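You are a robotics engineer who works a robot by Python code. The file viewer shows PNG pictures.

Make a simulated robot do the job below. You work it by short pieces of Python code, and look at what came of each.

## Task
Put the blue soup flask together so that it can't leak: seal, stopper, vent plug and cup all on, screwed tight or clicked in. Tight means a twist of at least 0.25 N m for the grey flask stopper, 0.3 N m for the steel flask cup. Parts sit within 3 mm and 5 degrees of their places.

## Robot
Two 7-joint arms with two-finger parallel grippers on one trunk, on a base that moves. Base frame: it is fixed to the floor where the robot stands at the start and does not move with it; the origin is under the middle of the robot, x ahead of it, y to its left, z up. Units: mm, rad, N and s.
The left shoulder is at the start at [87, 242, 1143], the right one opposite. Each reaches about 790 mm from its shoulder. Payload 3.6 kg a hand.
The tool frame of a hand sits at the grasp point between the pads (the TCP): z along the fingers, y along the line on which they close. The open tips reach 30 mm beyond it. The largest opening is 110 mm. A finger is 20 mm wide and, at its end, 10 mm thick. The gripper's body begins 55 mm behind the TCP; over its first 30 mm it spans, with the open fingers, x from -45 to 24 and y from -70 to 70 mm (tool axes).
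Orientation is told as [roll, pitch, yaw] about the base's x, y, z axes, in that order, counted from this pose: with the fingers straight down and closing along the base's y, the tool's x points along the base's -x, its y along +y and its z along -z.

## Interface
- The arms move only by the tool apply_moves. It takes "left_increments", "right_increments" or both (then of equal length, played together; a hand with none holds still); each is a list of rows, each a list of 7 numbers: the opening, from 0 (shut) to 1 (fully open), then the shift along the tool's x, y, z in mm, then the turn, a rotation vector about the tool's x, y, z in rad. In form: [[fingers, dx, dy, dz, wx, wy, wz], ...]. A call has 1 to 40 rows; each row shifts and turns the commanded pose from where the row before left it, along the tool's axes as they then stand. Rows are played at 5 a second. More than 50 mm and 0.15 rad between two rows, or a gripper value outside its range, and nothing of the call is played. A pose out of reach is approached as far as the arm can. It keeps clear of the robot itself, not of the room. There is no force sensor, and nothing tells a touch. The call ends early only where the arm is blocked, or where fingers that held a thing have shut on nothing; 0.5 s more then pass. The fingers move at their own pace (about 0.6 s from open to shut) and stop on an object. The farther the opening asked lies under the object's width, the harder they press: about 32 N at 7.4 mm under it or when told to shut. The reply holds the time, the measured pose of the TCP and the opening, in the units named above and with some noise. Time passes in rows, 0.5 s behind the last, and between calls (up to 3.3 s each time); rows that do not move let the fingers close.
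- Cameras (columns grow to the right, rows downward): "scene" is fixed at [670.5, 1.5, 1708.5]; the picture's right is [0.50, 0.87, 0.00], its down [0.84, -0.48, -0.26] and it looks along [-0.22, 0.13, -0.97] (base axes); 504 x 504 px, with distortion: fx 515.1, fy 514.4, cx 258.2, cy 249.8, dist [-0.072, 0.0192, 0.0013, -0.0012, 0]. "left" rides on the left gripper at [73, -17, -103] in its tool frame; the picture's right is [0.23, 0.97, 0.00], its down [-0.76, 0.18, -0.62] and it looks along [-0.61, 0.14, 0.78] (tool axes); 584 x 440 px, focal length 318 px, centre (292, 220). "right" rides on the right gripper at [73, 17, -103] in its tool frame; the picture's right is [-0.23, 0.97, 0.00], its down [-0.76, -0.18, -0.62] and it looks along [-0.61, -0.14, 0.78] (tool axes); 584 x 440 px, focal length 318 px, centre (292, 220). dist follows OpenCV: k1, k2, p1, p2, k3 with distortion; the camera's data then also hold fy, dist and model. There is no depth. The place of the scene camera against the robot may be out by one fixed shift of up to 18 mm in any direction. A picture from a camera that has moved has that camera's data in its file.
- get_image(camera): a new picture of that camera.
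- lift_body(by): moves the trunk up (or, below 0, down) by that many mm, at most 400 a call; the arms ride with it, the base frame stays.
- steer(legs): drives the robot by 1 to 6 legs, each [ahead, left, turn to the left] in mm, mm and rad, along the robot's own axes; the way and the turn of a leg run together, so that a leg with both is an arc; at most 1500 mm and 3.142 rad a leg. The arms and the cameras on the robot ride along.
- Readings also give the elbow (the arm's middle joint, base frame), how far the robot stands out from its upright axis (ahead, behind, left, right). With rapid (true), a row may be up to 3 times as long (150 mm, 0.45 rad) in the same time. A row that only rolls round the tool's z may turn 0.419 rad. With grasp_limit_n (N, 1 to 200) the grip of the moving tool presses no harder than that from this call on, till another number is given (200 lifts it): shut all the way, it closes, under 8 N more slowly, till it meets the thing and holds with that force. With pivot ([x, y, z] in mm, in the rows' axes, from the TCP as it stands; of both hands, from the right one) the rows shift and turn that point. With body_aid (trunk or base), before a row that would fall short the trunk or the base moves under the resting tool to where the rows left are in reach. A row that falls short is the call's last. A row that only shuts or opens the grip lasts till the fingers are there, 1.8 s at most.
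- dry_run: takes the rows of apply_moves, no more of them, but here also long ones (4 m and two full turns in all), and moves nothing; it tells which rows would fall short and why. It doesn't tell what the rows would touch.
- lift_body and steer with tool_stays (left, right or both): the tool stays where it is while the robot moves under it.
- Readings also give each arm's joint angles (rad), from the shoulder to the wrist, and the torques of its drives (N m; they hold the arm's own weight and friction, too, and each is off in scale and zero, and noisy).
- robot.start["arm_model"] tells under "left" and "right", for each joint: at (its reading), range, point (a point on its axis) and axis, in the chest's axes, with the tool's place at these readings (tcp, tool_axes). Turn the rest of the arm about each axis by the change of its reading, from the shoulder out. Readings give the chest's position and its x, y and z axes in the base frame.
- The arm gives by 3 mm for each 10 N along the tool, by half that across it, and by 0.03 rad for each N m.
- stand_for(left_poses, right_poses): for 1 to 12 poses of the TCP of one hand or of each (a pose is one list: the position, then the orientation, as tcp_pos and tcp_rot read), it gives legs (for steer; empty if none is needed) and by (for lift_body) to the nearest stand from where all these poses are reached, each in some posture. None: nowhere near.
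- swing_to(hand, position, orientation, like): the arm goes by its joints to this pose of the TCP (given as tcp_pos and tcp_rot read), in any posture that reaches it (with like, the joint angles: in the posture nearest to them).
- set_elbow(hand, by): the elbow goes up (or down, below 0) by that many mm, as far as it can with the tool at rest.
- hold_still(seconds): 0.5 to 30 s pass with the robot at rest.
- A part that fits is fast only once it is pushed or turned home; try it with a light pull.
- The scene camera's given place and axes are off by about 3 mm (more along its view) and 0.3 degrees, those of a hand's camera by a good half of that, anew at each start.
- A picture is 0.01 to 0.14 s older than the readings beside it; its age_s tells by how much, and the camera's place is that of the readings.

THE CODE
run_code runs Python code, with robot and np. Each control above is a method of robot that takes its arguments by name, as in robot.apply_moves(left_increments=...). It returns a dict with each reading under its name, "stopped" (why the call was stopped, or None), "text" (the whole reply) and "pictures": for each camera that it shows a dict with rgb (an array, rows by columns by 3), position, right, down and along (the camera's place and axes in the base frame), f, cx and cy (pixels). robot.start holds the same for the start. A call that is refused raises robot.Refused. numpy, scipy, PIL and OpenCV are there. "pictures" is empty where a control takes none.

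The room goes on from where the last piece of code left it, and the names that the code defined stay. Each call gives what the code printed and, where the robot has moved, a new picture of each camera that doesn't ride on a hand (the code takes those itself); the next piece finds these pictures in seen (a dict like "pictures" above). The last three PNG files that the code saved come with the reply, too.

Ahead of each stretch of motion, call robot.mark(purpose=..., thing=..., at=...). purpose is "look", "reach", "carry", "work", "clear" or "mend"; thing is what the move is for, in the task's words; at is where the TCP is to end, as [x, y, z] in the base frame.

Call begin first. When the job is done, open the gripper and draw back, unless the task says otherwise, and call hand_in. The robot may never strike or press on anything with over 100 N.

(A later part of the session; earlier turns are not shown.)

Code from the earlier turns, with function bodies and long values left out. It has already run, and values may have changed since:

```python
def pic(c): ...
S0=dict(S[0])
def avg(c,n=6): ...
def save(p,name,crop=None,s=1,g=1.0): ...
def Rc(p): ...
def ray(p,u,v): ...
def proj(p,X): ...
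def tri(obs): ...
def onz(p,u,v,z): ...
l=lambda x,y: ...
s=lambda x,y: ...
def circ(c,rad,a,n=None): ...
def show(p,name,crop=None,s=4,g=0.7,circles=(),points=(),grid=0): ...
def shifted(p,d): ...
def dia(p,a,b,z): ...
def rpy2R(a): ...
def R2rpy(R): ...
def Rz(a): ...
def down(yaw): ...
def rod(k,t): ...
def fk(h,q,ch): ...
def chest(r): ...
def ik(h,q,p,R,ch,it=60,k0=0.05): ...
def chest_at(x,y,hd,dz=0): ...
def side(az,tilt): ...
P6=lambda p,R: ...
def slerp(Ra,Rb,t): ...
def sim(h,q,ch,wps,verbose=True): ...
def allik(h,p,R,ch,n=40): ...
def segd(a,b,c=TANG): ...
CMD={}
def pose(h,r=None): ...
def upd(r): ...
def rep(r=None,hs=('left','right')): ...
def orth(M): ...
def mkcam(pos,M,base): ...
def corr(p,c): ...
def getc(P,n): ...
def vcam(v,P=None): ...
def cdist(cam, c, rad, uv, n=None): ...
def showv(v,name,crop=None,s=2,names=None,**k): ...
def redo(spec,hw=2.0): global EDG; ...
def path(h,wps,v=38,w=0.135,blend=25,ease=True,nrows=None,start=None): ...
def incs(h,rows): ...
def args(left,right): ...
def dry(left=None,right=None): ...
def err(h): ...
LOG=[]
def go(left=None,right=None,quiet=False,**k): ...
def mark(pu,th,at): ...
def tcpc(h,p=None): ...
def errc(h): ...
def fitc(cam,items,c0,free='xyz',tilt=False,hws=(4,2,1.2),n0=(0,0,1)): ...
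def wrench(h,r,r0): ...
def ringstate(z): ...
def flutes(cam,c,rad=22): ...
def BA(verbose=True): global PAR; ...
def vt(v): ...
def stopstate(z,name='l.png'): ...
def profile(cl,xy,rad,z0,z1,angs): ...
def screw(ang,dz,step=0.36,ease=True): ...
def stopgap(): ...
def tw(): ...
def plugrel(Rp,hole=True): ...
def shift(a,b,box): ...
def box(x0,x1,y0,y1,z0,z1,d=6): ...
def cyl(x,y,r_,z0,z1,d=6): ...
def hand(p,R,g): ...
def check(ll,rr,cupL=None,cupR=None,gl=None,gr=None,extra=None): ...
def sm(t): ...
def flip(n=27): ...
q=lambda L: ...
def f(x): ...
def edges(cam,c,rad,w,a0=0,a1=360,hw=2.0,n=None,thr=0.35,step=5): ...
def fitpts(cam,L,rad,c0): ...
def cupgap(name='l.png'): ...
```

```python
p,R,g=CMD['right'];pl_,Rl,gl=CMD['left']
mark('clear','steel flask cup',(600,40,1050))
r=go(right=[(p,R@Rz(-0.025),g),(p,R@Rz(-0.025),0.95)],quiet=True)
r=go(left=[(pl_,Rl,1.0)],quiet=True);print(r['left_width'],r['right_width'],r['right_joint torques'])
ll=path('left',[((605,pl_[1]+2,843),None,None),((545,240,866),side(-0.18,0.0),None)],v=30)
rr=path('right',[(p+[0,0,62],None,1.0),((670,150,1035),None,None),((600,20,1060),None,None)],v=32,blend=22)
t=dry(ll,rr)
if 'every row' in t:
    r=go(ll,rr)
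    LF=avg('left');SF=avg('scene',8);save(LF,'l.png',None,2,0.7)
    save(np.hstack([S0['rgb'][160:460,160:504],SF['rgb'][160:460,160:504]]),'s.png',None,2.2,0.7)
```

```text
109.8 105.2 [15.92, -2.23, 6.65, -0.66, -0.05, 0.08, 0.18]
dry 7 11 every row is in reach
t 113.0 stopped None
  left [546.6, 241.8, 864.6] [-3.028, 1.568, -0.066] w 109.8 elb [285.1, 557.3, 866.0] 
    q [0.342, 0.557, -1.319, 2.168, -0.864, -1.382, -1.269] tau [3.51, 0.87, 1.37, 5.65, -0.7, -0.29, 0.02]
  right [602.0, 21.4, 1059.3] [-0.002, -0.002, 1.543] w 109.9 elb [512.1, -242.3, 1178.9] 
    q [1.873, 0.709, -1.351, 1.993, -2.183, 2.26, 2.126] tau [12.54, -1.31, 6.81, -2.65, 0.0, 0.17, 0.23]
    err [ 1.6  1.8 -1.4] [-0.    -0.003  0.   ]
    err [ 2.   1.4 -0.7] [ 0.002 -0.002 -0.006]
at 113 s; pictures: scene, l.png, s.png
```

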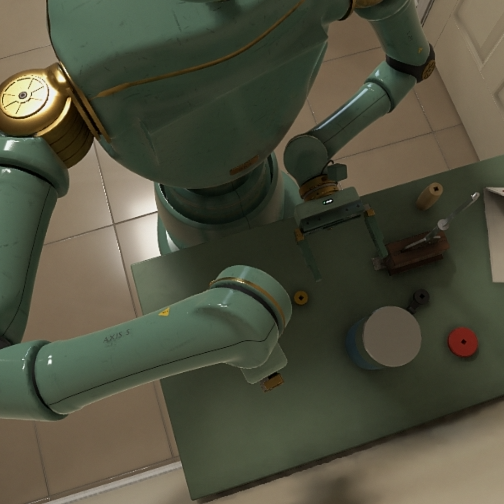

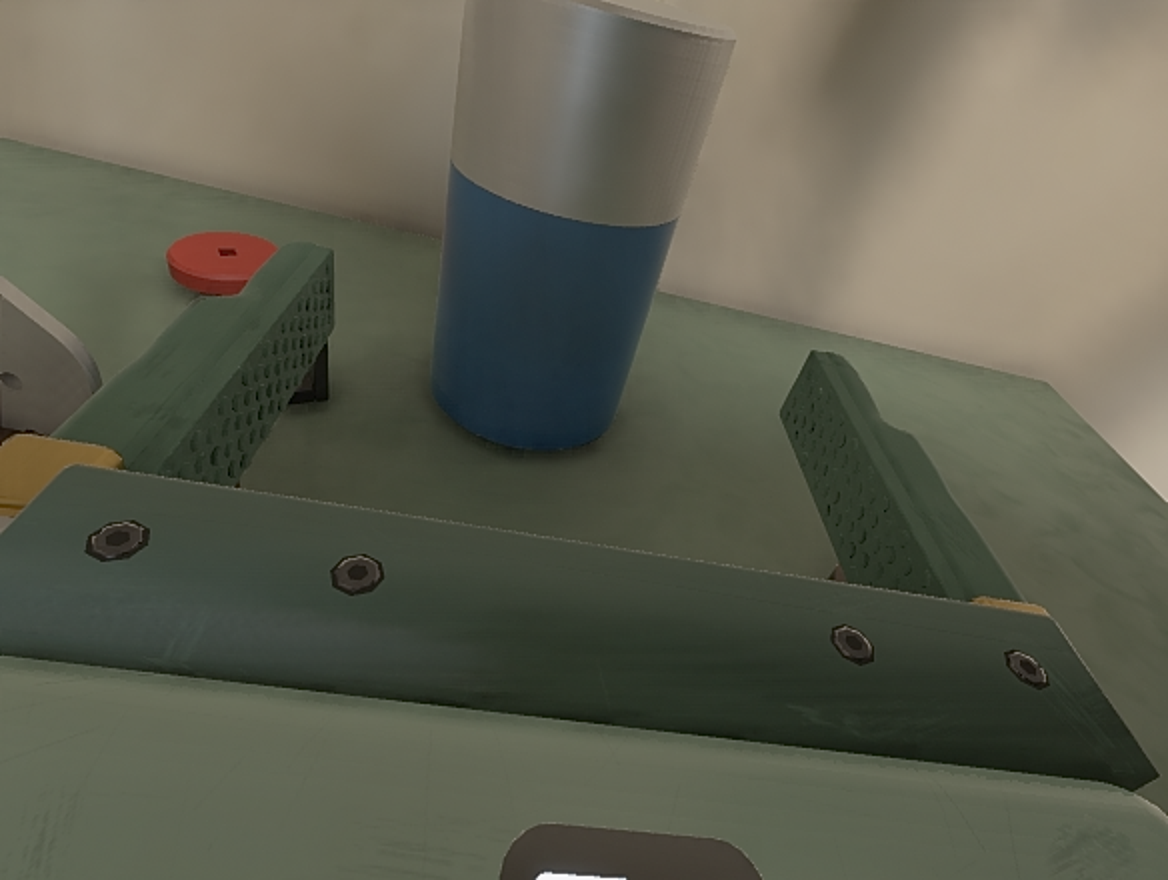

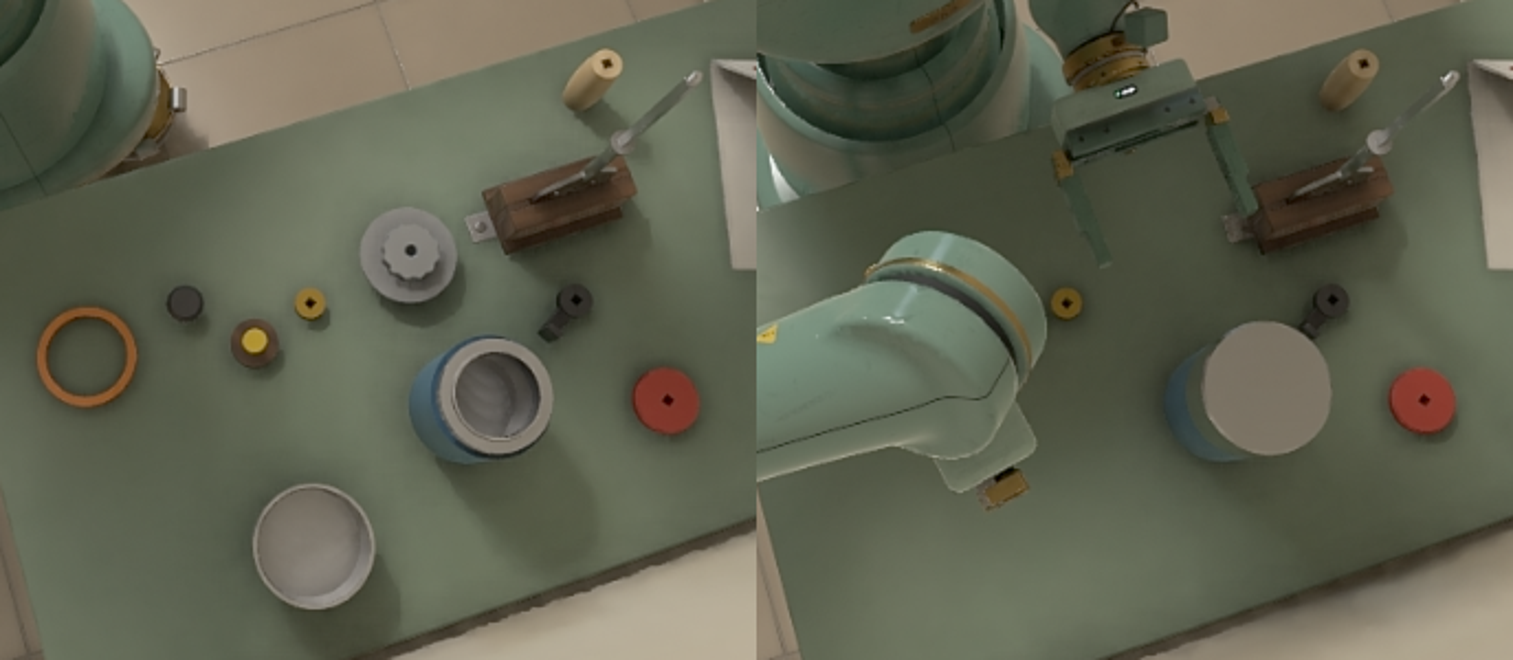

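Request:
hand_in()

```text
Handed in.
```

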